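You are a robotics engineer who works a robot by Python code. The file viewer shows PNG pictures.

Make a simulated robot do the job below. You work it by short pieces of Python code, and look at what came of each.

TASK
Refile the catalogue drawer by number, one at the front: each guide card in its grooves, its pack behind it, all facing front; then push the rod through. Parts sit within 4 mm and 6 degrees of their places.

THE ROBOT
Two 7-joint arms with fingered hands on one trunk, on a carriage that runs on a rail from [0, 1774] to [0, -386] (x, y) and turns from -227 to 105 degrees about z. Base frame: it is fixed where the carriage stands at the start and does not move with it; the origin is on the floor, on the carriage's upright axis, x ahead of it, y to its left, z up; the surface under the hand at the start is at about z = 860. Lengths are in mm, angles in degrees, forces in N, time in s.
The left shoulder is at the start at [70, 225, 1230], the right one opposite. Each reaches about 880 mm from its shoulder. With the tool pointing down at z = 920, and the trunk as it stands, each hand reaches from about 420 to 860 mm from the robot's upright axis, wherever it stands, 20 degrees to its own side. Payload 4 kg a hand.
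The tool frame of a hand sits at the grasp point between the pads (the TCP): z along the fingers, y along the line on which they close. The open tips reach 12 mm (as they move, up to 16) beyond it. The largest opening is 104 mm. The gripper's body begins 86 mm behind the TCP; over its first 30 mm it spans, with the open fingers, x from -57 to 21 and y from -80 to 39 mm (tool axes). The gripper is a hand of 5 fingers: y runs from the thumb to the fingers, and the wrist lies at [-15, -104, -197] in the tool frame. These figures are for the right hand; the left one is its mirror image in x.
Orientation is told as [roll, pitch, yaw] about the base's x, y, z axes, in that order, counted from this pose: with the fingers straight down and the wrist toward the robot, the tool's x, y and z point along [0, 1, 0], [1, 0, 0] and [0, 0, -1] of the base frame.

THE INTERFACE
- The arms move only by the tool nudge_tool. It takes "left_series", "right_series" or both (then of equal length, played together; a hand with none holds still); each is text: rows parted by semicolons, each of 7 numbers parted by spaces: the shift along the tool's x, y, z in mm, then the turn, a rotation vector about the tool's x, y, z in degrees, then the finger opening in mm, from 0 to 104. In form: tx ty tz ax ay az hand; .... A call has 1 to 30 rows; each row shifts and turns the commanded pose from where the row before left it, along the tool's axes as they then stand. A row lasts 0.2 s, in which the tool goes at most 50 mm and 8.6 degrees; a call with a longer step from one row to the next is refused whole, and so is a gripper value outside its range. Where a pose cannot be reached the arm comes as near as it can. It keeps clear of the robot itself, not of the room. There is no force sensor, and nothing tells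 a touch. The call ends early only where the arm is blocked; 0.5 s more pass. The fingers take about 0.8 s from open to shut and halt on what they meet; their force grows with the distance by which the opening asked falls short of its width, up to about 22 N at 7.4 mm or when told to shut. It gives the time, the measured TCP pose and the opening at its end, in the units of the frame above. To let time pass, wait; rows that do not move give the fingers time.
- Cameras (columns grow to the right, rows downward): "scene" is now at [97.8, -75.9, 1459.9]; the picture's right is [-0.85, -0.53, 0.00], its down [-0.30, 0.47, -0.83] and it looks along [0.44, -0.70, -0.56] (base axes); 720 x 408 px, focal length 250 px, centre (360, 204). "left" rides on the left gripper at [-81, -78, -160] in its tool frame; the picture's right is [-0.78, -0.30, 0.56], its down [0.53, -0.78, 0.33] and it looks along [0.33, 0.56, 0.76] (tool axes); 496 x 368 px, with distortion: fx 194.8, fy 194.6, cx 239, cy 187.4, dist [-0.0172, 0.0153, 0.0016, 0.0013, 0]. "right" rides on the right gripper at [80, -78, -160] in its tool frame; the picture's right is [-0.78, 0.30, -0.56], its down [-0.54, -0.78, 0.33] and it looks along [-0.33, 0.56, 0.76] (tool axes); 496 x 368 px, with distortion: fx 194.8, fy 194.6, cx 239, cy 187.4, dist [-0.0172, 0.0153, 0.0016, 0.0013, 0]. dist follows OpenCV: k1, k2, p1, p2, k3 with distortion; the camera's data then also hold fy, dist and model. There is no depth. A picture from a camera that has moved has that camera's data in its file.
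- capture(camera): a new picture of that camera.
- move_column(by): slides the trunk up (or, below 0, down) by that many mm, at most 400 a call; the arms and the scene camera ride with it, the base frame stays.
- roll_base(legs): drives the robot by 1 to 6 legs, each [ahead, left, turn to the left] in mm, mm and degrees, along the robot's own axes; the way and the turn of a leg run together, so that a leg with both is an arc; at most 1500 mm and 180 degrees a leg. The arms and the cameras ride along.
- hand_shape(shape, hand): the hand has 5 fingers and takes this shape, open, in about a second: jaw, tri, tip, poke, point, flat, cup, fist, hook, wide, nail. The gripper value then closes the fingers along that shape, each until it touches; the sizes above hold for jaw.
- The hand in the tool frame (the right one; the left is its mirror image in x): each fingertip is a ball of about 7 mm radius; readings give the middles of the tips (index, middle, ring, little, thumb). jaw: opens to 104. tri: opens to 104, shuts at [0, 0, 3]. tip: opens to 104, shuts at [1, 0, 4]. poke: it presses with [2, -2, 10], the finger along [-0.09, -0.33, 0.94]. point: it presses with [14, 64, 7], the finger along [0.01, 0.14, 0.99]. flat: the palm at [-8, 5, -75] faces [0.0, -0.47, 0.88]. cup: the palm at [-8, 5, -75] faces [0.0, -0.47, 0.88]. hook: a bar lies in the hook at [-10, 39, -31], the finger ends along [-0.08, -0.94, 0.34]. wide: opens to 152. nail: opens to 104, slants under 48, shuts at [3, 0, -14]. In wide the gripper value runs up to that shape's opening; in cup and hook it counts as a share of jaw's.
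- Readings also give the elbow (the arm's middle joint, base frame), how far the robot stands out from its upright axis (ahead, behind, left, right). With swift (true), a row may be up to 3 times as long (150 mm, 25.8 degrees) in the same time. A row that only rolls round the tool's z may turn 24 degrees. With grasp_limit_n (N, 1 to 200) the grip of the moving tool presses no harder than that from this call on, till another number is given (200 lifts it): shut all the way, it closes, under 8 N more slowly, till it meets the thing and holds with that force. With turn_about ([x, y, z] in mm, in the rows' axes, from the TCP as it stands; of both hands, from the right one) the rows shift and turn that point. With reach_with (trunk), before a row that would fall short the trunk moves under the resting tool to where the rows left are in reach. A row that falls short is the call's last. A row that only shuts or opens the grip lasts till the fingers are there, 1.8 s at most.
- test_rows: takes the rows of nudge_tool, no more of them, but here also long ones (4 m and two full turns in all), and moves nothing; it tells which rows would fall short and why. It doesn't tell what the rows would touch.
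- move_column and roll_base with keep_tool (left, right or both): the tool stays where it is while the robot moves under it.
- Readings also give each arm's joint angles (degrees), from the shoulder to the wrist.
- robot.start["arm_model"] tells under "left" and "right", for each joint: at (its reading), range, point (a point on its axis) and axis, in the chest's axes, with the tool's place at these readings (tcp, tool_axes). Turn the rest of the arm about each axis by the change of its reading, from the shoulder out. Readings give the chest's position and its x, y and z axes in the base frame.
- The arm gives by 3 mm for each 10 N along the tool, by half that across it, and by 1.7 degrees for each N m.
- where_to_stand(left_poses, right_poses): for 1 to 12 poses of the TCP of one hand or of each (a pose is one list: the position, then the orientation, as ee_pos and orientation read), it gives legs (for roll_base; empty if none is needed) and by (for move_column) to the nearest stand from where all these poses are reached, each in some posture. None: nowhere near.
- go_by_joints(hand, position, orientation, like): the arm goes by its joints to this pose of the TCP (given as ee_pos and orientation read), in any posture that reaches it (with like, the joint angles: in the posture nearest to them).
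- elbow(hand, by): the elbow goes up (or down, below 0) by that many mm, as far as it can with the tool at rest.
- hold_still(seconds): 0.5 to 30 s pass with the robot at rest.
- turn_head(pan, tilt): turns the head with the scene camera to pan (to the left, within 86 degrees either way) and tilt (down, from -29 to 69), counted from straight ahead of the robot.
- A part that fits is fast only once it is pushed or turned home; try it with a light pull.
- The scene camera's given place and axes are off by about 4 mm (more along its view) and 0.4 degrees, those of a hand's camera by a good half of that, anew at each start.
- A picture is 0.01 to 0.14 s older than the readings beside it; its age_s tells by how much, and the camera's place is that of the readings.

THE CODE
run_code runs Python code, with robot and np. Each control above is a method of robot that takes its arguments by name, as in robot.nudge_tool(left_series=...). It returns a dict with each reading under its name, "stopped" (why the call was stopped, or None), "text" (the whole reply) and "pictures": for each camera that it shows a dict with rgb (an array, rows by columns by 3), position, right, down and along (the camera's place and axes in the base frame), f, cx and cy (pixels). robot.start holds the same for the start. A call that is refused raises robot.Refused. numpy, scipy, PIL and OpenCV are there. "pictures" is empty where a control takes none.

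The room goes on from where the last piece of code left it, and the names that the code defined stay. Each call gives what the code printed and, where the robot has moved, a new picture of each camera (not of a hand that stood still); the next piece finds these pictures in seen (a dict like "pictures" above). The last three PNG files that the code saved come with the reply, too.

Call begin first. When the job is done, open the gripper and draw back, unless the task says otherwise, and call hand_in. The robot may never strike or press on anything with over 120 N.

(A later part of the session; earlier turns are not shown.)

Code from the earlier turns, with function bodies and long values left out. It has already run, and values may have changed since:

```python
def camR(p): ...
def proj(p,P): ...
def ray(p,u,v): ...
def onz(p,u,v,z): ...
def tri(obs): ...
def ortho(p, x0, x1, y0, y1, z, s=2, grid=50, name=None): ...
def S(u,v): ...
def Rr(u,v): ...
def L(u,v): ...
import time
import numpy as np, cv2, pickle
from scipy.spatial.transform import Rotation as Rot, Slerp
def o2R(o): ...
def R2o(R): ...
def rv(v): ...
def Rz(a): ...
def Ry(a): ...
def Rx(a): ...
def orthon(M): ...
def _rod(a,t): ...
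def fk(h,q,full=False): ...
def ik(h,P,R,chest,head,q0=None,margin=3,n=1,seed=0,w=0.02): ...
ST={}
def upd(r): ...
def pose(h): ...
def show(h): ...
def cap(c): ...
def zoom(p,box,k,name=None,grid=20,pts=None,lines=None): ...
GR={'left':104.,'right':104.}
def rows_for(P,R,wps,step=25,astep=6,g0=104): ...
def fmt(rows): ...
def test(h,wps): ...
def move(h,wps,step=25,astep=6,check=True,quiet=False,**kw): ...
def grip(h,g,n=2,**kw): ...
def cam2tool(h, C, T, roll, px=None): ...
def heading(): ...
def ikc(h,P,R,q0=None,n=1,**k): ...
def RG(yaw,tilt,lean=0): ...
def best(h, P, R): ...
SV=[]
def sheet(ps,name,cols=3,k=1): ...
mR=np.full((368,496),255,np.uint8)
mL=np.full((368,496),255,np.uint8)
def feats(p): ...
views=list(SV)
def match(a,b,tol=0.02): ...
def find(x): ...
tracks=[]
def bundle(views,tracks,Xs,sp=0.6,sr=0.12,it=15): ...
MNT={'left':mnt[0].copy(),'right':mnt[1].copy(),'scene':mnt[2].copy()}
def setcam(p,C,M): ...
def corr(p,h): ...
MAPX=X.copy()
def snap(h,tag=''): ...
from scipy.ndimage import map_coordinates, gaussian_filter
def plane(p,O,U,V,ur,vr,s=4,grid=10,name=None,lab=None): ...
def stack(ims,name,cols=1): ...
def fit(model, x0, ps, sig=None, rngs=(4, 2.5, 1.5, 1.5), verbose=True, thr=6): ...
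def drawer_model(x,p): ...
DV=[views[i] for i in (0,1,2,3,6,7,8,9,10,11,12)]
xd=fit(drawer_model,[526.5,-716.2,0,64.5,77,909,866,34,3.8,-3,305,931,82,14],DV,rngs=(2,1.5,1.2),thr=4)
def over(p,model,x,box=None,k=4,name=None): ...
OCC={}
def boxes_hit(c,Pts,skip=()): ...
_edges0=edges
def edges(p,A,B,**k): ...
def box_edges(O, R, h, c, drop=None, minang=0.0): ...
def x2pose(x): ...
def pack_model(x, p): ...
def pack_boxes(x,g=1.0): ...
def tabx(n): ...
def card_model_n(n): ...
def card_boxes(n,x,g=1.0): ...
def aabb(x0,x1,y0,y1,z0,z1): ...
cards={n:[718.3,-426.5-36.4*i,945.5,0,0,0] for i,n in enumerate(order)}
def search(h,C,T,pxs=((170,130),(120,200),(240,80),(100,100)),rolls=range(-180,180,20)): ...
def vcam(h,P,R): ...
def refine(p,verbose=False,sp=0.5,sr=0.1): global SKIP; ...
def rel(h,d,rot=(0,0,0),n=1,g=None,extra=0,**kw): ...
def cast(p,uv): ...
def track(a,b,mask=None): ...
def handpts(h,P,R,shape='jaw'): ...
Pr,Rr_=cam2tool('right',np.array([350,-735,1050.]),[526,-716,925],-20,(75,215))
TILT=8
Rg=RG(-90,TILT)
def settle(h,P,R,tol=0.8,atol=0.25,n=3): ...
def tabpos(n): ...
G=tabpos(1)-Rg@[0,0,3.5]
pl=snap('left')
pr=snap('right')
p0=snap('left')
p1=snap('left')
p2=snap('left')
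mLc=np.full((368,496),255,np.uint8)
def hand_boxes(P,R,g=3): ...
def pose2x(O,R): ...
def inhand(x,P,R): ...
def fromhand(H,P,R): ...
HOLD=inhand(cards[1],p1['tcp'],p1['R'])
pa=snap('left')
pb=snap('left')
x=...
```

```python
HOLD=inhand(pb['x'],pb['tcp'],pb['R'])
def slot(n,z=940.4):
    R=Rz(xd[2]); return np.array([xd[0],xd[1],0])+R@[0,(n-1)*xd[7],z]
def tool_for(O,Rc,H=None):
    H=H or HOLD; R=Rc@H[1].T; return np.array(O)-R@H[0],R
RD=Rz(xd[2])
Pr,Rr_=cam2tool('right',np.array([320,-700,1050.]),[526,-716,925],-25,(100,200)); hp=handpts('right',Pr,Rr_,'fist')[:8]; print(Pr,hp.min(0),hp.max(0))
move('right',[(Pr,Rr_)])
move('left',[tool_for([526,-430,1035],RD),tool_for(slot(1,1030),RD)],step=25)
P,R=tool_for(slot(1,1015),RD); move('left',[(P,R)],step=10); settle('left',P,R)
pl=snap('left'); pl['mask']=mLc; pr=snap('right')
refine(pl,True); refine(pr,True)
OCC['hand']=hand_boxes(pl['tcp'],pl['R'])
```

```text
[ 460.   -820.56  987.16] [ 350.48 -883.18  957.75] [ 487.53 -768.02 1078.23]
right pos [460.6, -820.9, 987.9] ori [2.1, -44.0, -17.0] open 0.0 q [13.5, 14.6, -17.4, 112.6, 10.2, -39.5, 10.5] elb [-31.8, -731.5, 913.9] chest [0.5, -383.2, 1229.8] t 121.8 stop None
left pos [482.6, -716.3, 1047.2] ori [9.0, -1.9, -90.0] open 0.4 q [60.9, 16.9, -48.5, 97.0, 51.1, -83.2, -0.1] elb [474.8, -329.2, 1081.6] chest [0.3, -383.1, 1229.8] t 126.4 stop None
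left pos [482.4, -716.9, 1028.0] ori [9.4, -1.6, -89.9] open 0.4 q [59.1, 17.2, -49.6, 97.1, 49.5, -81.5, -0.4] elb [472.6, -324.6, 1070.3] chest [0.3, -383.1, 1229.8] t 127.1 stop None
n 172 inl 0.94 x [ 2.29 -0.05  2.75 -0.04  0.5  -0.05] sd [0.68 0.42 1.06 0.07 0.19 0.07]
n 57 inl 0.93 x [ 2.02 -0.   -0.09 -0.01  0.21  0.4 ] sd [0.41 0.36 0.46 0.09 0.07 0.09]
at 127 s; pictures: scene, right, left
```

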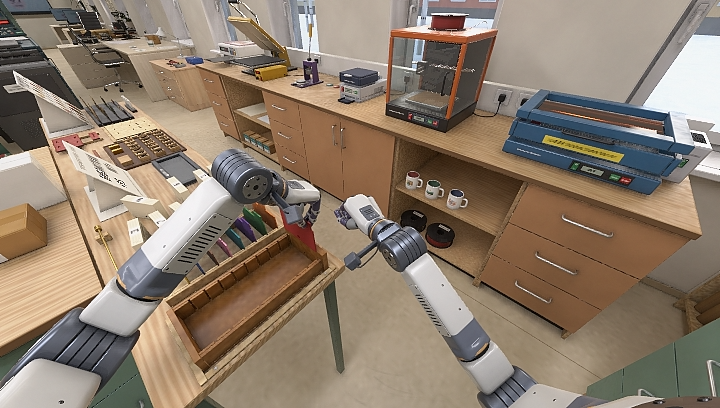

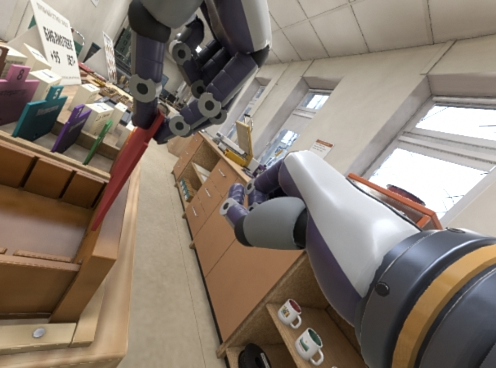

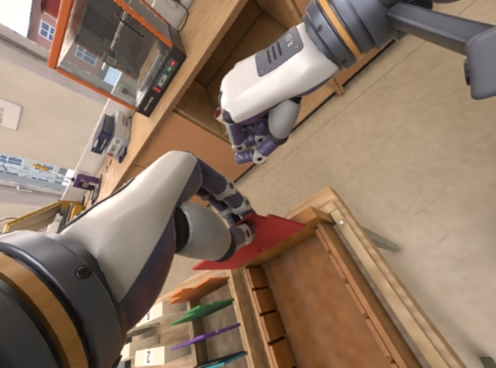

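```python
def unrefine(p):
    C0,M0=p['raw']; m=MNT[p['h']]; setcam(p,C0+M0.T@m[:3],rv(m[3:]).T@M0)
unrefine(pl); unrefine(pr)
x0=fromhand(HOLD,pl['tcp'],pl['R']); SKIP={'c1'}
x=fit(card_model_n(1),x0,[pl,pr],sig=[2,2,2,2,2,2],rngs=(3,2,1.5,1.2)); print(x0,x-x0)
both=lambda y,p: drawer_model(xd,p)+card_model_n(1)(y,p)
stack([over(pl,both,x,box=(200,180,370,340),k=5),over(pr,both,x,box=(0,120,170,340),k=5)],'a.png',2)
stack([zoom(pl,(220,190,350,320),7),zoom(pr,(0,130,130,290),7)],'b.png',2)
```

```text
n 54 inl 0.93 x [ 535.86 -716.57 1013.65    0.48   -0.18    0.64] sd [2.48 0.26 0.83 0.15 0.8  0.1 ]
[ 525.88 -715.79 1014.64    0.21   -0.03    0.17] [ 9.97 -0.79 -0.99  0.27 -0.15  0.48]
at 127 s; pictures: a.png, b.png
```

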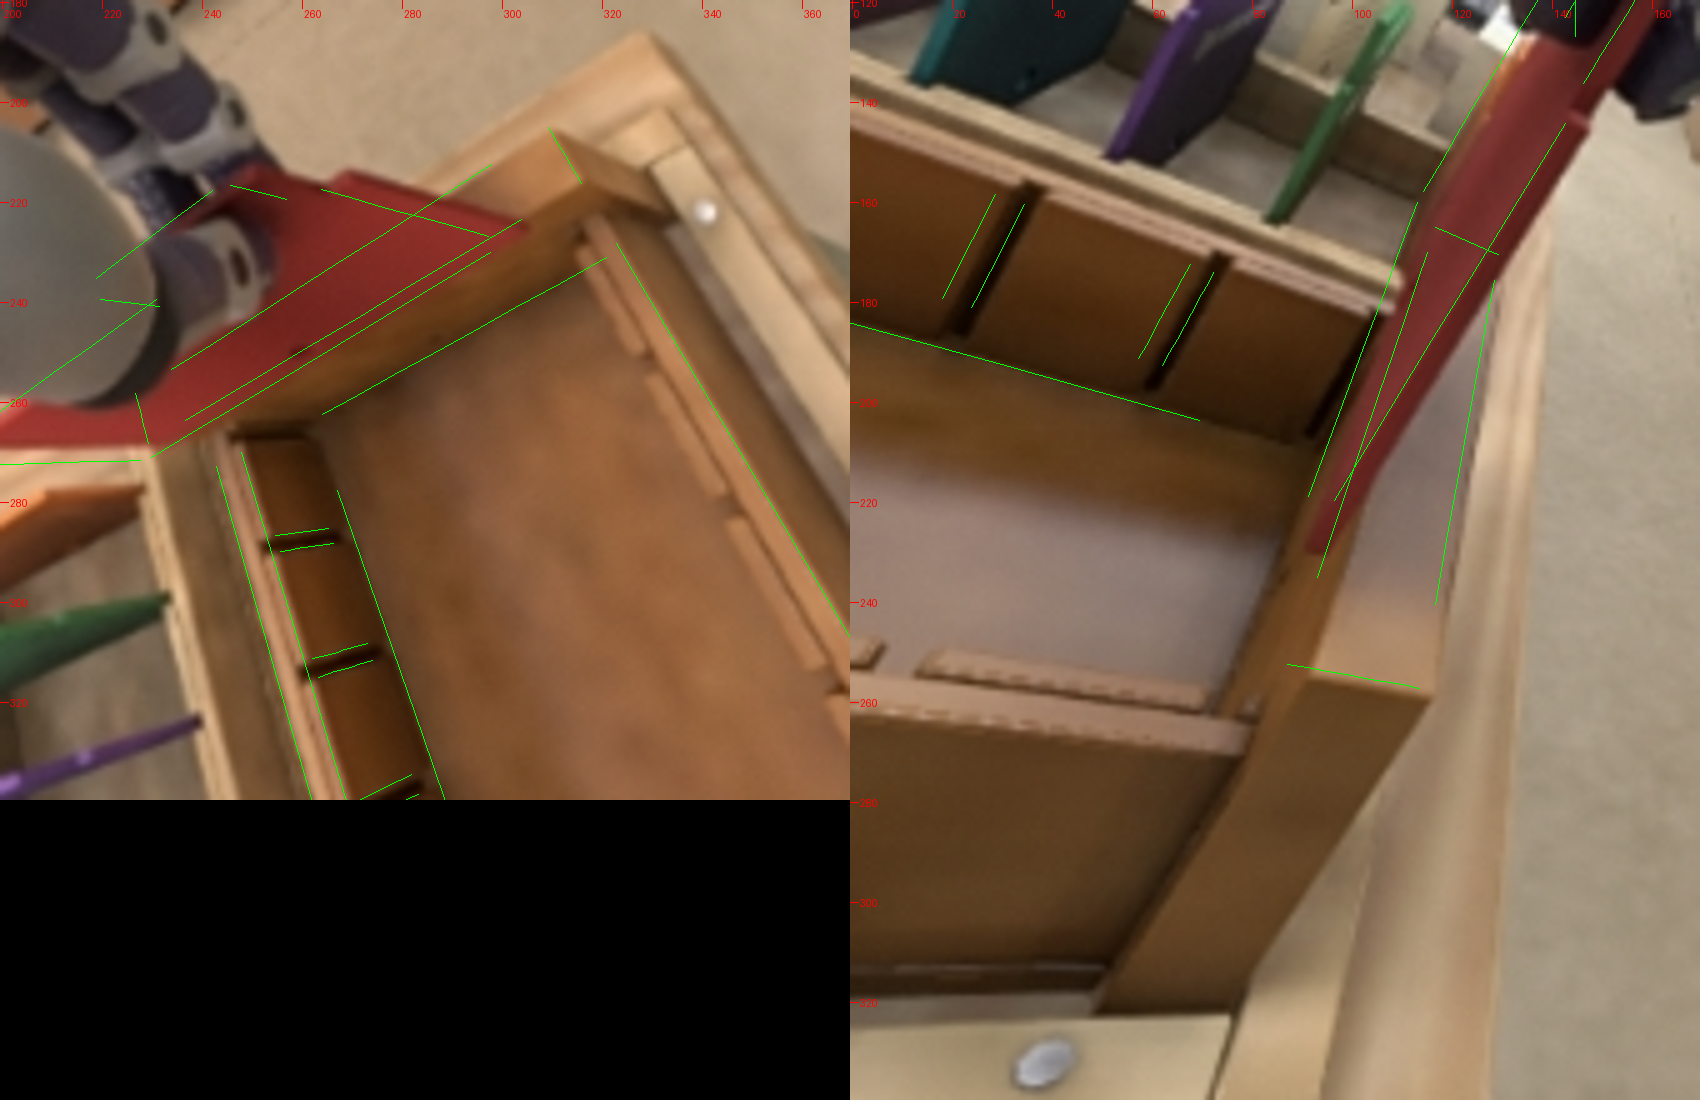

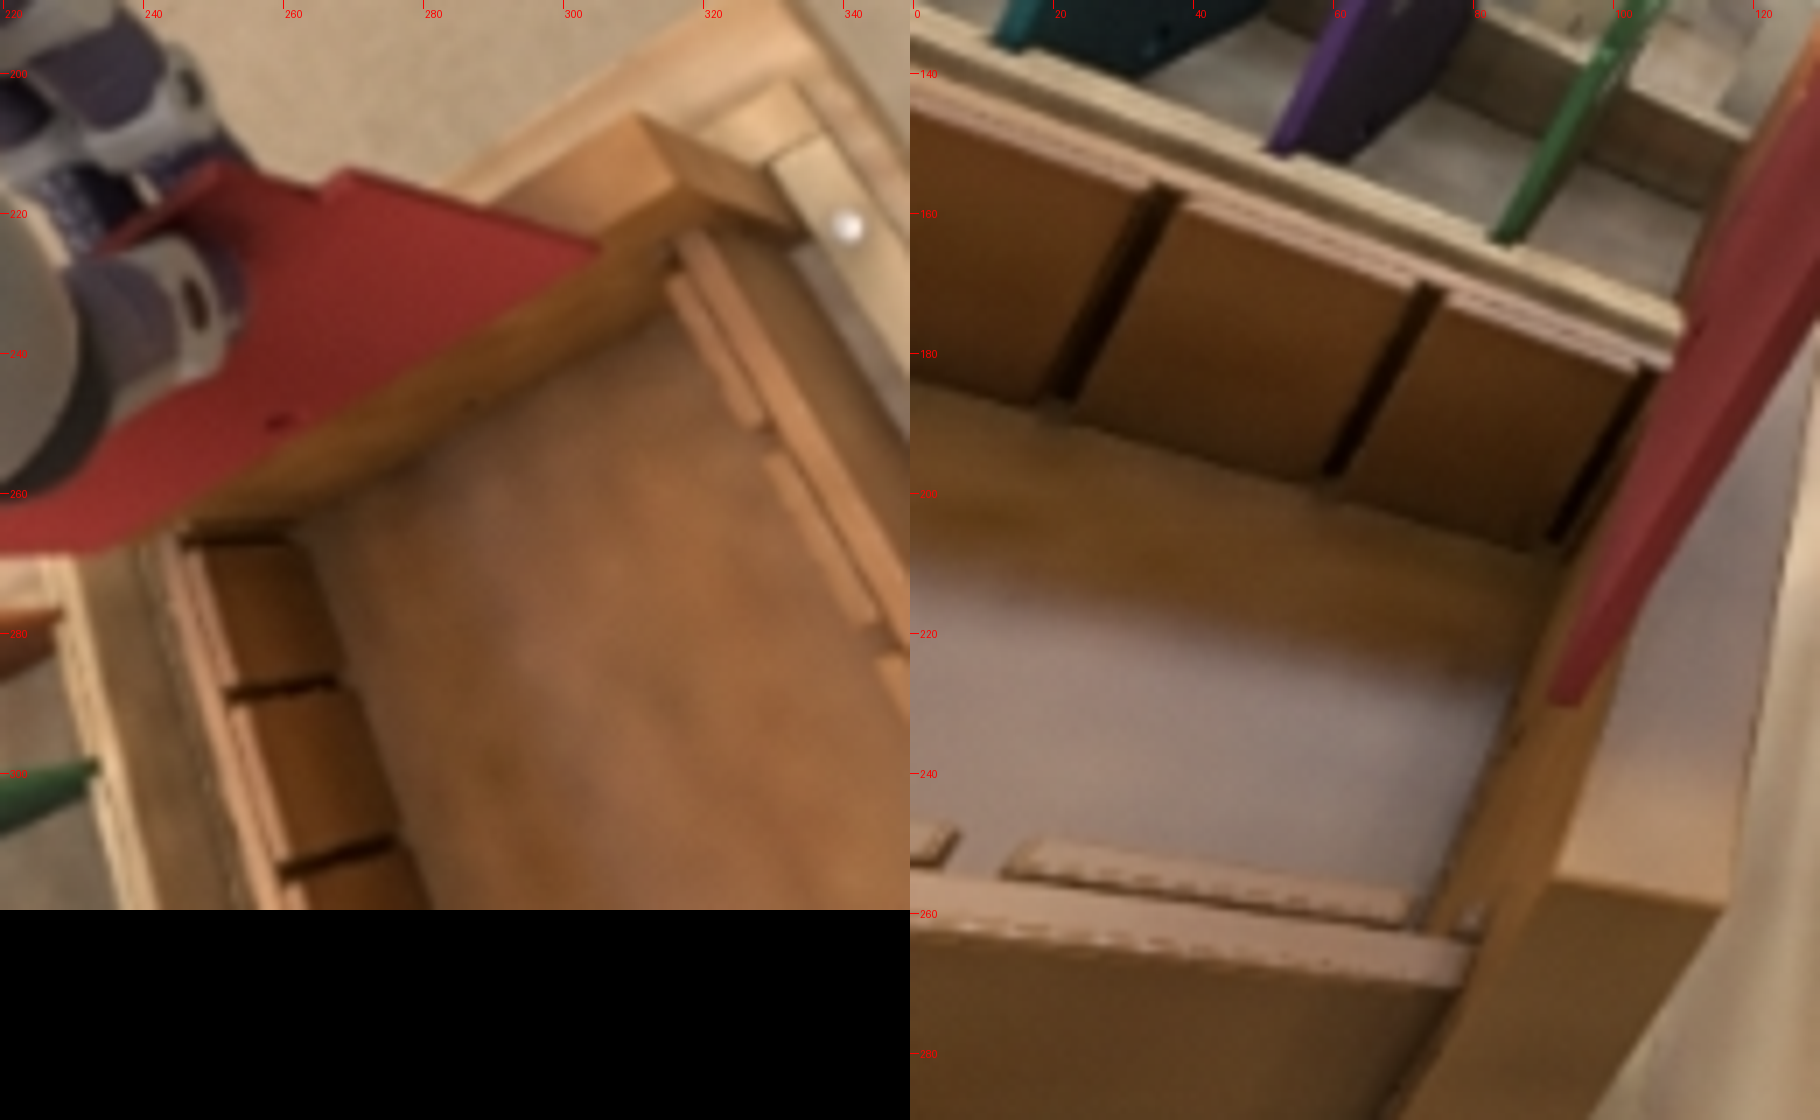

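```python
def fit(model,x0,ps,sig=None,rngs=(4,2.5,1.5,1.5),verbose=True,thr=6,spx=0.4,start=None):
    x0=np.array(x0,float); x=x0.copy() if start is None else np.array(start,float); sig=np.full(len(x),10.) if sig is None else np.array(sig,float)
    for rng in rngs:
        ob=[]
        for ip,p in enumerate(ps):
            o=[]
            for k,sg in enumerate(model(x,p)):
                if sg is None: continue
                e=edges(p,*sg,rng=rng,thr=thr)
                if e is not None and len(e[0]): o.append((np.full(len(e[0]),k),)+e)
            ob.append([np.concatenate(a) for a in zip(*o)] if o else None)
        if all(o is None for o in ob): print('no edges'); return x
        last={}
        def f(y):
            r=[]
            for ip,(p,o) in enumerate(zip(ps,ob)):
                if o is None: continue
                sg=model(y,p)
                if ip in last: sg=[b if a is None else a for a,b in zip(sg,last[ip])]
                else: last[ip]=sg
                Z=np.zeros((2,3)); S=np.array([Z if a is None else a for a in sg],float)[o[0]]
                r.append(((proj(p,S[:,0]+o[1][:,None]*(S[:,1]-S[:,0]))-o[2])*o[3]).sum(1))
            return np.concatenate(r)
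        c=max(0.5,rng/3)
        for it in range(5):
            r=f(x); J=np.stack([(f(x+1e-3*e)-r)/1e-3 for e in np.eye(len(x))],1); w=1/(1+(r/c)**2)/spx**2
            A=J.T@(J*w[:,None])+np.diag(1/sig**2); x=x-np.linalg.solve(A,J.T@(w*r)+(x-x0)/sig**2)
    r=f(x); fit.n=len(r); fit.inl=np.mean(np.abs(r)<.6); fit.sd=np.sqrt(np.diag(np.linalg.inv(A))); fit.A=A
    if verbose: print('n',len(r),'inl %.2f'%fit.inl,'x',x,'sd',fit.sd)
    return x
def edges(p,A,B,**k):
    e=_edges0(p,A,B,**k)
    if e is None or not len(e[0]): return None
    A=np.array(A,float);B=np.array(B,float)
    ok=~boxes_hit(p['position'],A+e[0][:,None]*(B-A),SKIP|{'hand_'+p['h']})
    return tuple(a[ok] for a in e)
del OCC['hand']
# intrinsics check by bundle with shifted principal points
for p in views: p['C1'],p['M1']=p['position'].copy(),camR(p).copy()
def trial(du,dv,df=0):
    vs=[]
    for p in views:
        q=dict(p); setcam(q,*p['raw']); K=np.array([[p['f']+df,0,p['cx']+du],[0,p.get('fy',p['f'])+df,p['cy']+dv],[0,0,1.]])
        q['xy']=cv2.undistortPoints(p['kp'][:,None,:],K,np.array(p.get('dist',np.zeros(5)),float))[:,0]; vs.append(q)
    (C,M,m,d),X,r=bundle(vs,tracks,MAPX,it=6); c=np.log1p((r**2).sum(1)/.35**2/4).sum()*4
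    print(du,dv,df,'cost %.1f'%c,'pose rms',d[:,:3].std().round(2),d[:,3:].std().round(3)); return C,M,m,d,X
for a in [(0,0,0),(-.5,-.5,0),(.5,.5,0),(-.5,.5,0),(.5,-.5,0),(0,0,.4),(0,0,-.4)]: trial(*a)
```

```text
median px 0.26610556381434797
0 0 0 cost 5793.6 pose rms 0.4 0.054
median px 0.25759361544864046
-0.5 -0.5 0 cost 5734.5 pose rms 0.39 0.053
median px 0.281684281852079
0.5 0.5 0 cost 6018.8 pose rms 0.43 0.06
median px 0.270535573251846
-0.5 0.5 0 cost 5826.9 pose rms 0.39 0.056
median px 0.2729151569135265
0.5 -0.5 0 cost 5881.8 pose rms 0.44 0.056
median px 0.26910191884920165
0 0 0.4 cost 5800.9 pose rms 0.4 0.056
median px 0.26437440337795015
0 0 -0.4 cost 5800.6 pose rms 0.4 0.054
at 127 s; pictures: none, as the robot has not moved
```

```python
C,M,mnt,dv,MAPX=trial(-.5,-.5); print(mnt)
MNT={'left':mnt[0].copy(),'right':mnt[1].copy(),'scene':mnt[2].copy()}
def fixpp(p):
    if not p.get('pp'): p['cx']-=.5; p['cy']-=.5; p['pp']=True
def corr(p,h):
    p=dict(p); p['h']=h; p['raw']=(p['position'].copy(),orthon(camR(p))); fixpp(p); unrefine(p); return p
for p in SV: fixpp(p); unrefine(p)
for p,c_,m_ in zip(views,C,M): fixpp(p); setcam(p,c_,m_)
def drawer_model(x,p):
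    cx,y1,yaw,hw,ho,zt,zf,pitch,gw,yf,yb,zp,hp,tp,tb,zr=x
    R=Rz(yaw); O=np.array([cx,y1,0]); c=R.T@(p['position']-O)
    T=lambda a,b,z:O+R@[a,b,z]
    S=[]
    for sg in(-1,1):
        vis=(c[0]*sg<hw-25)
        for k in range(1,9):
            for e in(-1,1): S.append((T(sg*hw,k*pitch+e*gw/2,zf+12),T(sg*hw,k*pitch+e*gw/2,zt-6)) if vis and abs(c[0]-sg*hw)>0.5*abs(c[1]-k*pitch) else None)
        S.append((T(sg*hw,6,zr),T(sg*hw,yb-3,zr)) if vis else None)
        S.append((T(sg*hw,20,zf),T(sg*hw,yb-30,zf)) if vis else None)
        S.append((T(sg*ho,0,zt),T(sg*ho,yb+8,zt)))
    S.append((T(-hw,yb,zt),T(hw,yb,zt))); S.append((T(-hw,yb+tb,zt),T(hw,yb+tb,zt))); S.append((T(-hw+25,yb,zf),T(hw-5,yb,zf)) if c[1]<yb-60 else None)
    S.append((T(-hw+5,yf,zf),T(hw-5,yf,zf)) if c[1]>60 else None)
    S+=box_edges(T(0,yf-tp/2,(zp+860)/2),R,np.array([hp,tp/2,(zp-860)/2]),p['position'],drop=lambda a,v:(a!=2 and v[2]<0) or (a==2 and v[0]>0))
    return S
SKIP={'drawer'}; OCC['c1']=card_boxes(1,cards[1])
xd=fit(drawer_model,np.r_[xd[:14],12,909],DV,rngs=(2,1.5,1.2),thr=4,sig=np.full(16,3.))
del OCC['c1']; SKIP=set()
def refine(p,verbose=False,sp=0.6,sr=0.12):
    global SKIP
    unrefine(p); C0=p['position'].copy(); segs=drawer_model(xd,p); sk=SKIP; SKIP={'drawer'}
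    def m(x,p_):
        Ri=rv(x[3:]).T
        return [None if s_ is None else tuple(C0+Ri@(a-C0-x[:3]) for a in s_) for s_ in segs]
    try: x=fit(m,np.zeros(6),[p],sig=[sp]*3+[sr]*3,rngs=(2.5,1.5),verbose=verbose,thr=4,spx=0.7)
    finally: SKIP=sk
    setcam(p,C0+x[:3],camR(p)@rv(x[3:]).T)
    if 'tcp' in p: p['tcp2']=C0+x[:3]+rv(x[3:])@(p['tcp']-C0); p['R2']=rv(x[3:])@p['R']
    p['dx']=x; return p
x0=fromhand(HOLD,pl['tcp'],pl['R']); OCC['hand_left']=hand_boxes(pl['tcp'],pl['R']); OCC['c1']=card_boxes(1,x0,3)
refine(pl,True); refine(pr,True); SKIP={'c1'}
x=fit(card_model_n(1),x0,[pl,pr],sig=[2,2,2,2,2,2],rngs=(3,2,1.5,1.2)); print(x0,x-x0); SKIP=set()
stack([over(pl,both,x,box=(200,180,370,340),k=5),over(pr,both,x,box=(0,120,170,340),k=5)],'a.png',2)
```

```text
median px 0.25759361544864046
-0.5 -0.5 0 cost 5734.5 pose rms 0.39 0.053
[[-0.89 -1.18  0.16  0.03 -0.   -0.06]
 [-0.91  0.87  0.11  0.03  0.02  0.07]
 [ 1.12  1.67  5.33  0.14 -0.02  0.04]]
n 4005 inl 0.96 x [ 525.67 -716.04    0.09   64.08   75.86  909.73  865.     33.94    4.44   -4.86  304.31  931.66   81.88   16.32   12.43  908.42] sd [0.03 0.12 0.01 0.03 0.02 0.04 0.07 0.02 0.1  0.13 0.13 0.06 0.07 0.06 0.06 0.08]
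n 179 inl 0.93 x [ 0.32 -0.12 -0.1  -0.06  0.02  0.02] sd [0.33 0.45 0.42 0.08 0.07 0.08]
n 106 inl 0.86 x [ 1.28  1.23 -0.44  0.02  0.11  0.08] sd [0.35 0.34 0.4  0.1  0.07 0.07]
n 105 inl 0.97 x [ 527.77 -716.94 1013.79    0.82    1.45    0.22] sd [0.26 0.1  0.34 0.1  0.3  0.06]
[ 525.88 -715.79 1014.64    0.21   -0.03    0.17] [ 1.89 -1.15 -0.85  0.62  1.49  0.06]
at 127 s; pictures: a.png
```

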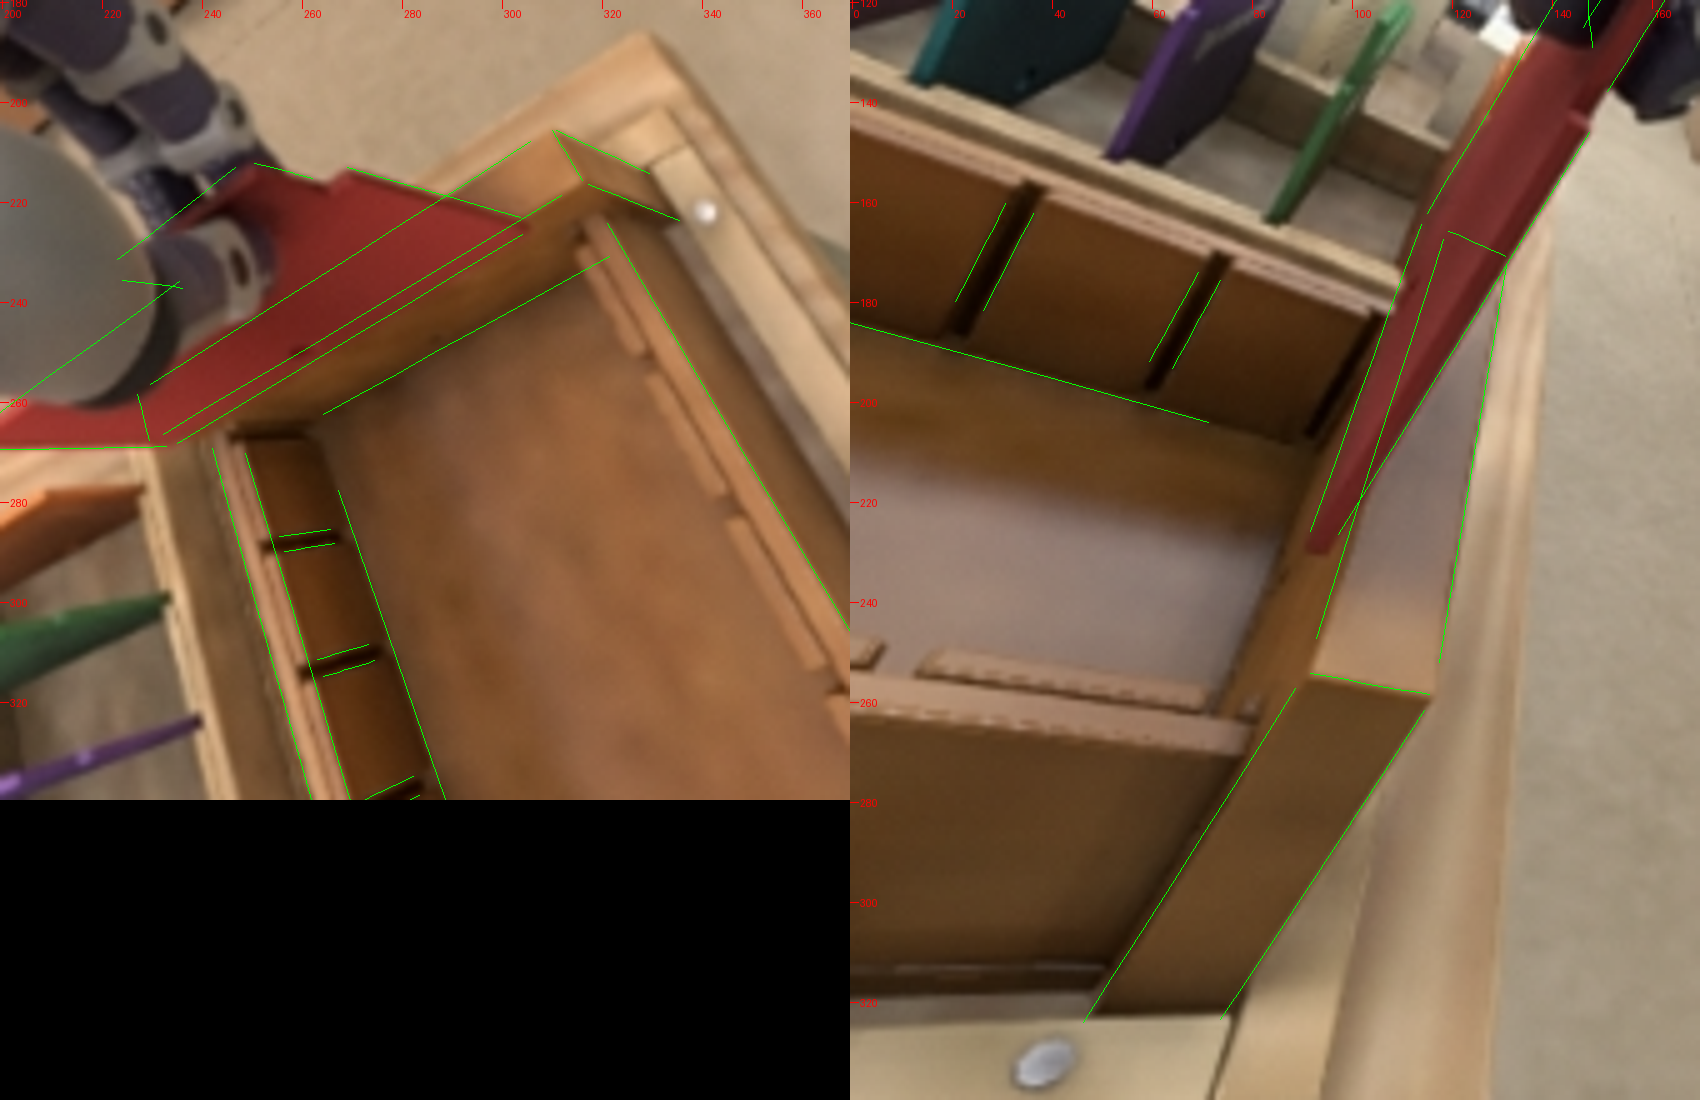

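```python
def dloc(Pw): return (np.array(Pw)-[xd[0],xd[1],0])@Rz(xd[2])
CUR={}
def meas_card(n,useR=True,verbose=False):
    global SKIP,HOLD
    pl=snap('left'); pl['mask']=mLc; ps=[pl]
    x0=fromhand(HOLD,pl['tcp'],pl['R']); OCC['hand_left']=hand_boxes(pl['tcp'],pl['R']); OCC['c%d'%n]=card_boxes(n,x0,3)
    refine(pl,verbose)
    if useR: pr=refine(snap('right'),verbose); ps.append(pr)
    x0=fromhand(HOLD,pl['tcp2'],pl['R2']); SKIP={'c%d'%n}
    x=fit(card_model_n(n),x0,ps,sig=[1.5,1,1.5,1.5,1.5,1],rngs=(3,2,1.2),verbose=verbose); SKIP=set()
    O,R=x2pose(x); cs=[dloc(O+R@[s*67.5,0,-75])-[0,(n-1)*xd[7],0] for s in(-1,1)]
    print('card',n,'bottom x %.1f y %.1f %.1f z %.1f %.1f'%((cs[0][0]+cs[1][0])/2,cs[0][1],cs[1][1],cs[0][2],cs[1][2]),'rpy',x[3:]-[0,0,xd[2]],'slip',(x-x0).round(1),'n',fit.n,'%.2f'%fit.inl)
    HOLD=inhand(x,pl['tcp2'],pl['R2']); CUR.update(x=x,ps=ps,n=n,cs=cs); return x
def servo(x,Ot,Rt,h='left',step=5,gain=1.0,H=None):
    # move the held part from pose x to (Ot,Rt)
    O,R=x2pose(x); H=H or HOLD; Rtool=R@H[1].T; P=O-Rtool@H[0]; P1,R1=tool_for(Ot,Rt,H)
    d=(P1-P); a=np.degrees(Rot.from_matrix(R1@Rtool.T).as_rotvec()); d[:2]*=gain; a*=gain
    rel(h,d,a,n=max(1,int(np.ceil(max(np.linalg.norm(d)/step,np.linalg.norm(a)/3)))))
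def viewcard(name='a.png',k=4):
    n=CUR['n']; ims=[]
    for p in CUR['ps']:
        c=proj(p,CUR['x'][:3]-[0,0,45])[0]; u=int(np.clip(c[0]-80,0,496-160)); v=int(np.clip(c[1]-75,0,368-150))
        ims.append(zoom(p,(u,v,u+160,v+150),k))
    stack(ims,name,2)
x=meas_card(1)
servo(x,slot(1,75+916),RD); x=meas_card(1)
servo(x,slot(1,75+913),RD); x=meas_card(1); viewcard()
```

```text
card 1 bottom x 0.5 y -0.1 0.2 z 939.8 937.4 rpy [0.7  1.02 0.11] slip [ 1.3 -0.8 -1.   0.6  1.   0. ] n 104 0.95
card 1 bottom x -2.3 y 1.2 -0.8 z 916.1 910.5 rpy [ 1.18  2.36 -0.87] slip [-0.1 -1.1 -2.2  1.5  2.1 -1.2] n 60 0.78
card 1 bottom x -1.8 y -1.1 -0.3 z 915.5 910.2 rpy [0.86 2.25 0.33] slip [ 0.8 -0.2 -1.7  0.8  2.7  0.5] n 49 0.82
at 129 s; pictures: scene, left, a.png
```

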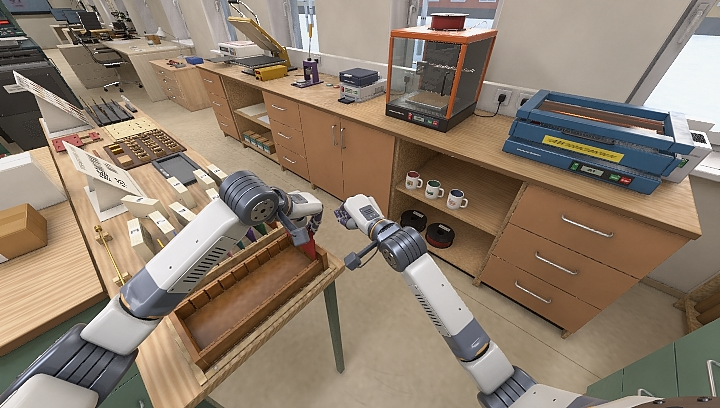

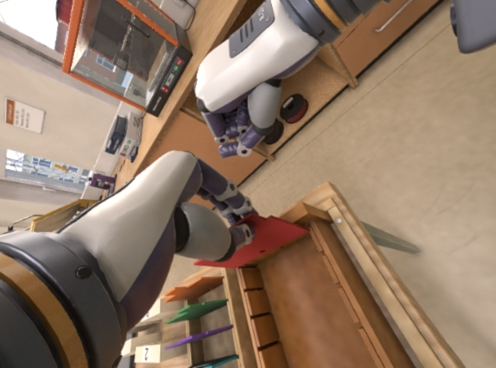

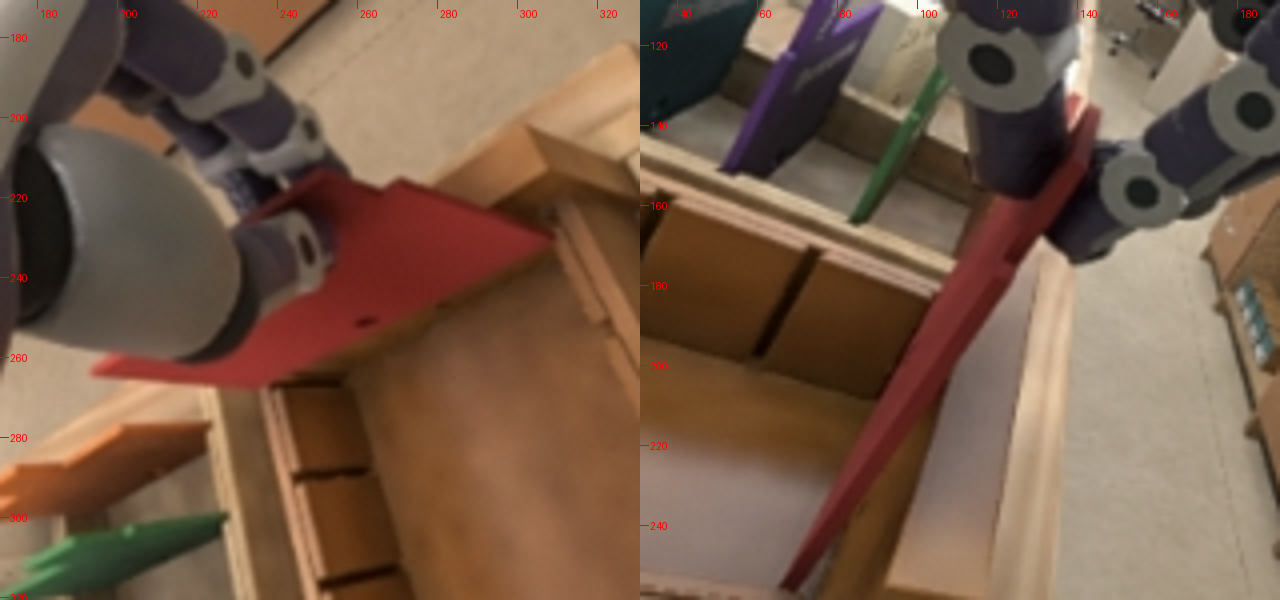

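```python
Ls=[p for p in SV if p['h']=='left'][-6:]
stack([zoom(p,(180,195,320,285),3.5) for p in Ls],'a.png',3)
stack([over(CUR['ps'][0],both,x,box=(180,180,340,330),k=5),over(CUR['ps'][1],both,x,box=(20,120,180,280),k=5)],'b.png',2)
print(ST['left_opening'],ST['left_fingertips']); show('left')
for p in Ls: print(p['tcp'],R2o(p['R']))
```

```text
0.4 [[-9.4, 5.2, 3.8], [7.6, 6.3, 4.3], [25.0, -3.9, -64.5], [37.3, -4.9, -70.3], [0.0, -7.0, 2.8]]
left pos [479.4, -716.1, 1002.3] ori [12.8, -3.7, -89.1] open 0.4 q [55.2, 18.5, -51.7, 100.5, 43.1, -77.7, 1.2] elb [465.7, -312.8, 1052.9] chest [0.1, -382.8, 1229.8] t 129.1 stop None
[ 675.5 -427.4  995.7] [  8.6   0.1 -90.1]
[ 677.4 -426.6 1045.7] [  8.6   0.1 -90.1]
[ 482.4 -716.9 1028. ] [  9.4  -1.6 -89.9]
[ 482.4 -716.9 1028. ] [  9.4  -1.6 -89.9]
[ 481.  -716.5 1003.9] [ 10.1  -2.6 -89.7]
[ 479.4 -716.1 1002.3] [ 12.8  -3.7 -89.1]
at 129 s; pictures: a.png, b.png
```

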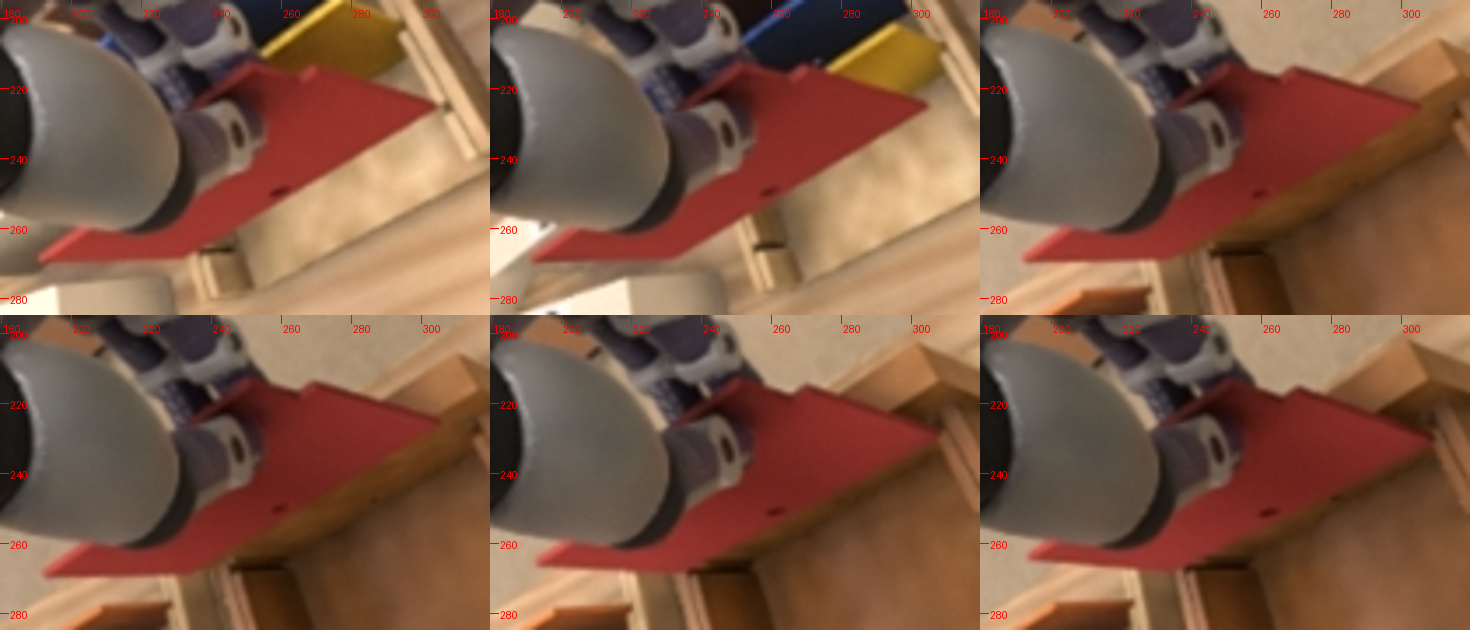

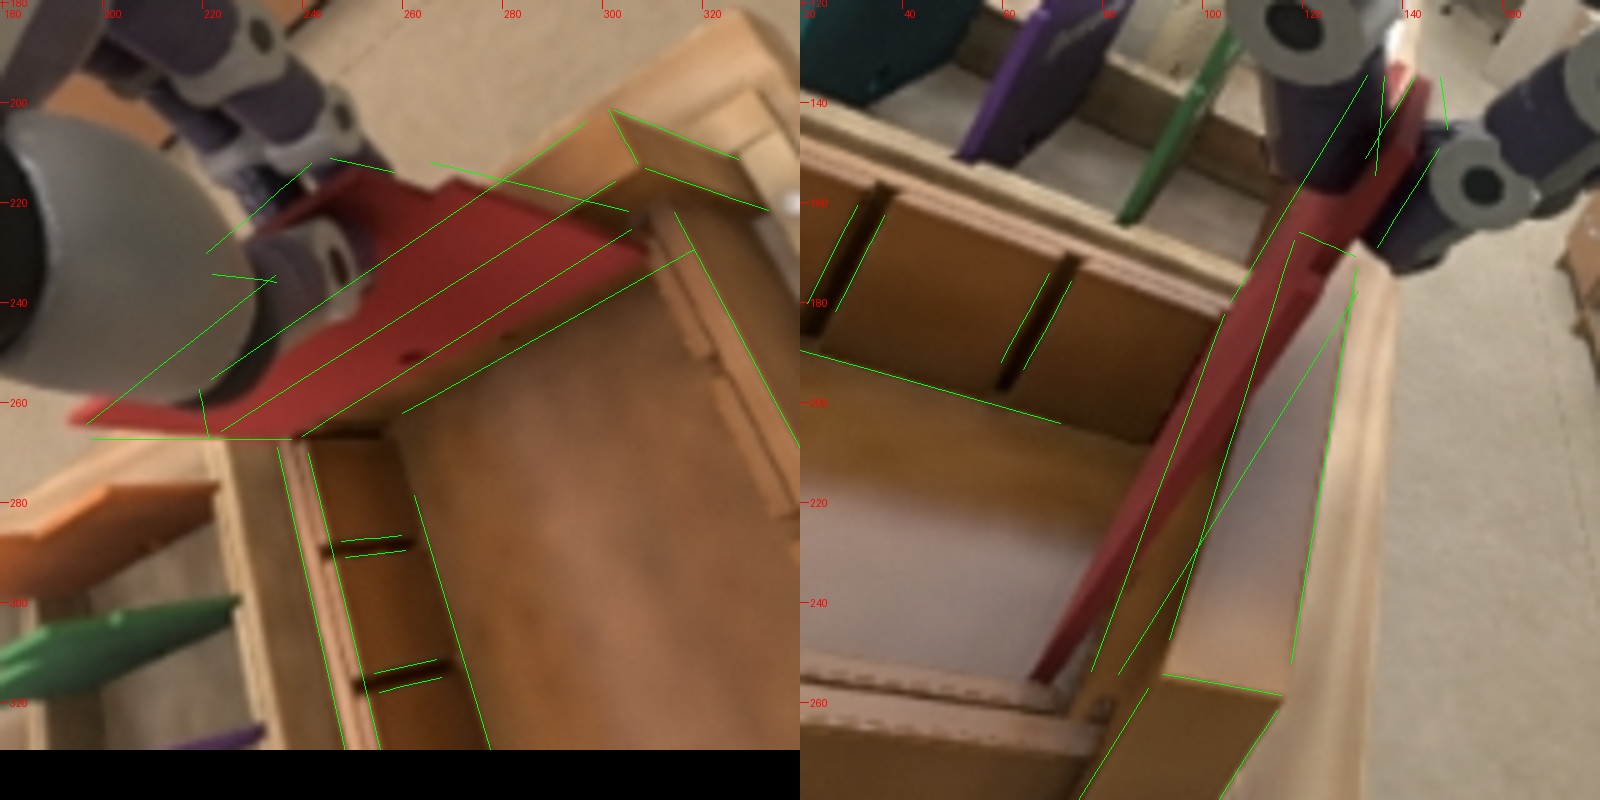

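```python
pl,pr=CUR['ps']
print('near bottom',tri([(pl,309,230),(pr,67,256.5)]))
print('near top',tri([(pl,270.5,215.5),(pr,122.5,175)]))
print('far top',tri([(pl,193.5,263.5),(pr,139.5,133)]))
print('tab near top',tri([(pl,252,213.5),(pr,144,136)]))
SKIP={'c1'}
xs=fit(card_model_n(1),[527,-714.5,988,2,1,-2.5],[pl,pr],sig=[3,3,3,3,3,3],rngs=(5,4,3,2,1.2)); SKIP=set()
gro=lambda y,p:[(slot(1,z0)+[s*64,e*2.2,0],slot(1,z1)+[s*64,e*2.2,0]) for s in(-1,1) for e in(-1,1) for z0,z1 in[(870,909)]]+card_model_n(1)(y,p)
stack([over(pl,gro,xs,box=(180,180,340,300),k=5),over(pr,gro,xs,box=(20,120,180,280),k=5)],'b.png',2)
O,R=x2pose(xs); print([dloc(O+R@[s*67.5,0,-75]) for s in(-1,1)]); print(inhand(xs,pl['tcp2'],pl['R2']), inhand(pb['x'],pb['tcp'],pb['R']))
```

```text
near bottom (array([ 460.13, -710.84,  910.34]), [0.14, 0.3])
near top (array([ 455.14, -713.56,  988.97]), [0.42, 0.67])
far top (array([ 594.03, -720.97,  988.74]), [0.1, 0.11])
tab near top (array([ 454.13, -711.02, 1018.12]), [2.73, 4.02])
n 83 inl 0.75 x [ 521.22 -714.99  992.04    1.92   -4.65   -3.62] sd [0.29 0.12 0.59 0.12 0.37 0.06]
[array([-65.36,   7.52, 911.86]), array([ 68.92,  -1.18, 922.81])]
(array([37.35, -2.14, 19.98]), array([[ 0.99,  0.1 ,  0.14],
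       [ 0.08, -0.99,  0.09],
       [ 0.15, -0.08, -0.99]])) (array([40.72, -1.41, 20.25]), array([[ 0.99,  0.  ,  0.16],
       [-0.  , -1.  ,  0.03],
       [ 0.16, -0.03, -0.99]]))
at 129 s; pictures: b.png
```

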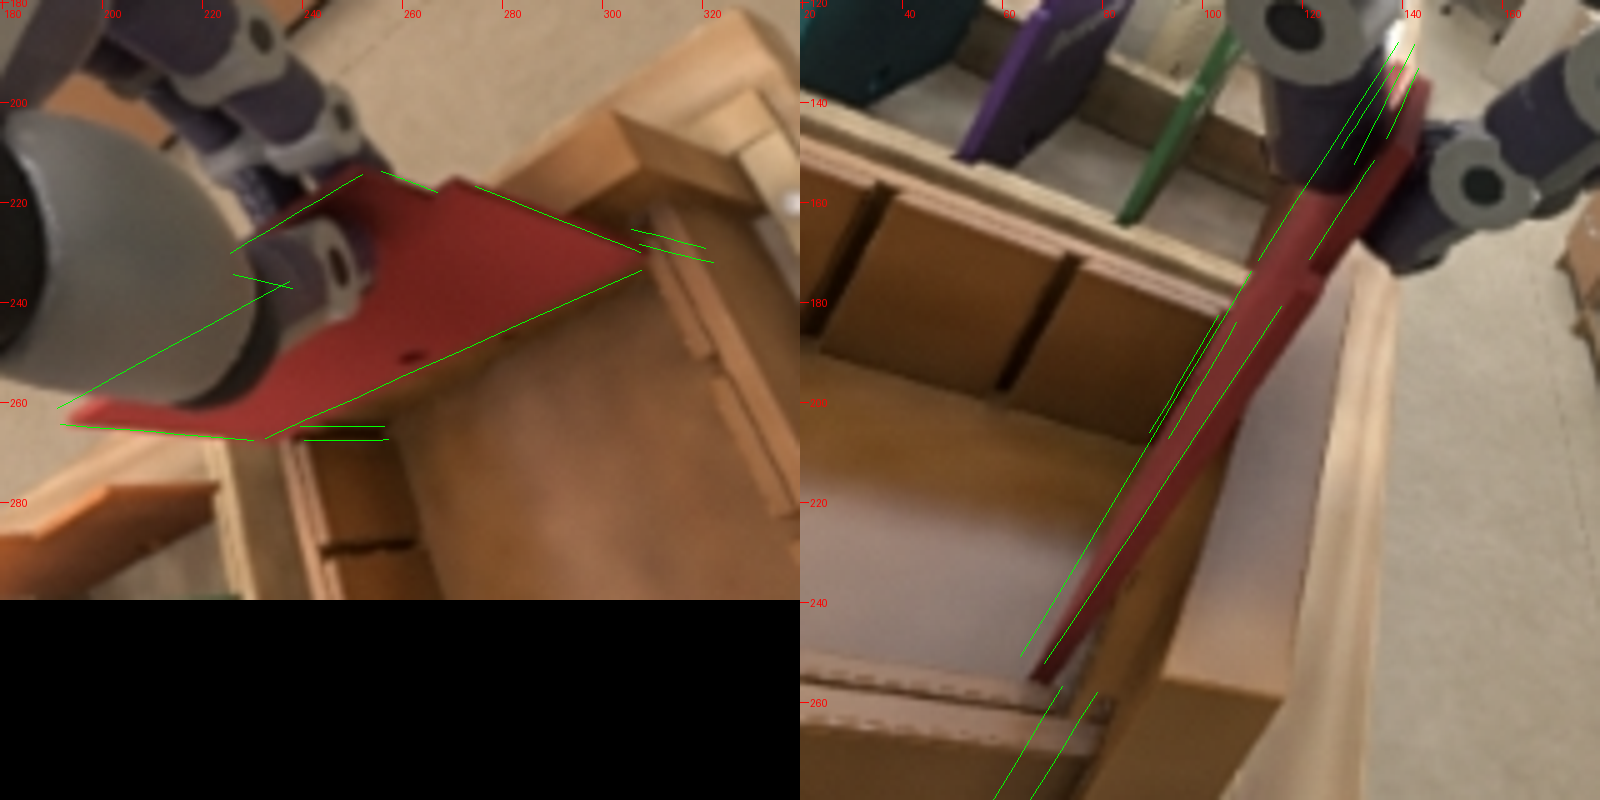

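```python
def gradmap(p):
    if 'gm' not in p:
        f=gaussian_filter(p['rgb'].astype(np.float32),(0.8,0.8,0)); f=np.sqrt(f+4)*16
        p['gm']=(np.gradient(f,axis=1),np.gradient(f,axis=0))
    return p['gm']
def score(model,x,ps,skip):
    tot=0
    for p in ps:
        S=np.array([a for a in model(x,p) if a is not None]); t=np.linspace(0.03,.97,14)
        Pp=(S[:,None,0]+t[None,:,None]*(S[:,None,1]-S[:,None,0])); n=len(S)
        uv=proj(p,Pp.reshape(-1,3)).reshape(n,-1,2); tg=np.gradient(uv,axis=1); ln=np.linalg.norm(tg,axis=2); tg=tg/(ln[...,None]+1e-9)
        uv=uv.reshape(-1,2); tg=tg.reshape(-1,2); ln=ln.ravel(); H,W=p['rgb'].shape[:2]
        ok=(uv[:,0]>2)&(uv[:,0]<W-3)&(uv[:,1]>2)&(uv[:,1]<H-3)
        m=p.get('mask',{'left':mL,'right':mR}.get(p['h'])); ui=np.clip(np.round(uv),0,[W-1,H-1]).astype(int)
        if m is not None: ok&=m[ui[:,1],ui[:,0]]>0
        ok&=~boxes_hit(p['position'],Pp.reshape(-1,3),skip|{'hand_'+p['h']})
        gx,gy=gradmap(p); g=np.linalg.norm(-gx[ui[:,1],ui[:,0]]*tg[:,1:2]+gy[ui[:,1],ui[:,0]]*tg[:,0:1],axis=1)
        tot+=(np.minimum(g,15)*ok*np.minimum(ln,4)).sum()
    return tot
def rot_about(x,piv,w):
    O,R=x2pose(x); Q=rv(w); return pose2x(piv+Q@(O-piv),Q@R)
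def multifit(model,x0,ps,piv,name,rl=(-6,-4,-2,0,2,4,6),pt=(-4,-2,0,2,4),yw=(-6,-4.5,-3,-1.5,0,1.5,3,4.5,6),sig=[1,.7,1,3,3,3],verbose=False,top=4):
    global SKIP
    c=[(score(model,y,ps,{name}),tuple(y)) for y in (rot_about(x0,piv,[a,b,d]) for a in rl for b in pt for d in yw)]
    c.sort(reverse=True); SKIP={name}; out=[]
    # parametrise about the pivot
    def m(y,p): 
        z=rot_about(x0,piv,y[3:]); z[:3]+=y[:3]; return model(z,p)
    for _,y in c[:top]+[(0,tuple(x0))]:
        w=np.degrees(Rot.from_matrix(x2pose(np.array(y))[1]@x2pose(x0)[1].T).as_rotvec())
        r=fit(m,np.zeros(6),ps,sig=sig,rngs=(2.5,1.5,1.2),verbose=False,start=np.r_[0,0,0,w])
        z=rot_about(x0,piv,r[3:]); z[:3]+=r[:3]; out.append((score(model,z,ps,{name}),z,r,fit.n,fit.inl))
    SKIP=set(); out.sort(key=lambda a:-a[0])
    if verbose:
        for o in out: print('  ',round(o[0]),o[2],o[3],round(o[4],2))
    return out[0]
def meas_card(n,useR=True,verbose=False,wide=True):
    global SKIP,HOLD
    pl=snap('left'); pl['mask']=mLc; ps=[pl]
    x0=fromhand(HOLD0,pl['tcp'],pl['R']); OCC['hand_left']=hand_boxes(pl['tcp'],pl['R']); OCC['c%d'%n]=card_boxes(n,fromhand(HOLD,pl['tcp'],pl['R']),3)
    refine(pl)
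    if useR: pr=refine(snap('right')); ps.append(pr)
    x0=fromhand(HOLD0,pl['tcp2'],pl['R2'])
    sc,x,r,nn,inl=multifit(card_model_n(n),x0,ps,pl['tcp2']+pl['R2']@[0,0,3.5],'c%d'%n,verbose=verbose,sig=[1.5,1,1.5,4,4,4])
    O,R=x2pose(x); cs=[dloc(O+R@[s*67.5,0,-75])-[0,(n-1)*xd[7],0] for s in(-1,1)]
    print('card',n,'t',ST['time_s'],'bottom x %.1f y %.1f %.1f z %.1f %.1f'%((cs[0][0]+cs[1][0])/2,cs[0][1],cs[1][1],cs[0][2],cs[1][2]),'rpy',(x[3:]-[0,0,xd[2]]).round(1),'inhand',r.round(1),'n',nn,'%.2f'%inl)
    HOLD=inhand(x,pl['tcp2'],pl['R2']); CUR.update(x=x,ps=ps,n=n,cs=cs); return x
HOLD0=inhand(cards[1],p1['tcp'],p1['R'])
rel('left',[0,2,28],n=5)
t0=time.time(); x=meas_card(1,verbose=True); print(time.time()-t0,ST['left_fingertips'])
upd(robot.hold_still(seconds=3)); x=meas_card(1); print(ST['left_fingertips'])
def viewcard(name='a.png',k=4,lines=True):
    n=CUR['n']; ims=[]
    for p in CUR['ps']:
        c=proj(p,CUR['x'][:3]-[0,0,45])[0]; u=int(np.clip(c[0]-80,0,496-160)); v=int(np.clip(c[1]-75,0,368-150))
        ims.append(zoom(p,(u,v,u+160,v+150),k,lines=[a for a in card_model_n(n)(CUR['x'],p) if a is not None] if lines else None))
    stack(ims,name,2)
viewcard()
```

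```text
3954 [-1.57  0.65 -3.44  6.77  2.87 -6.47] 98 0.96
   3944 [-1.54  0.65 -3.45  6.77  2.9  -6.47] 98 0.95
   3943 [-1.56  0.67 -3.46  6.75  2.88 -6.47] 99 0.95
   3634 [-0.11 -0.1  -2.17  7.41  3.06 -2.46] 74 0.86
   1989 [ 1.87 -0.71 -1.35  0.45 -0.67  0.02] 31 0.81
card 1 t 130.4 bottom x 1.2 y 7.1 -5.9 z 938.2 941.2 rpy [ 2.7 -1.2 -5.5] inhand [-1.6  0.7 -3.4  6.8  2.9 -6.5] n 98 0.96
4.108035326004028 [[-9.4, 5.2, 3.8], [8.1, 6.5, 3.5], [25.0, -3.9, -64.5], [37.3, -4.9, -70.3], [0.0, -7.0, 2.8]]
card 1 t 133.4 bottom x 0.6 y 5.7 6.2 z 939.8 941.5 rpy [ 2.7 -0.7  0.3] inhand [-1.1  1.2 -1.7  6.6  3.7 -0.6] n 90 0.98
[[-9.4, 5.2, 3.8], [9.3, 4.8, 3.8], [25.0, -3.9, -64.5], [37.3, -4.9, -70.3], [-1.2, -8.0, 3.9]]
at 133 s; pictures: scene, left, a.png
```

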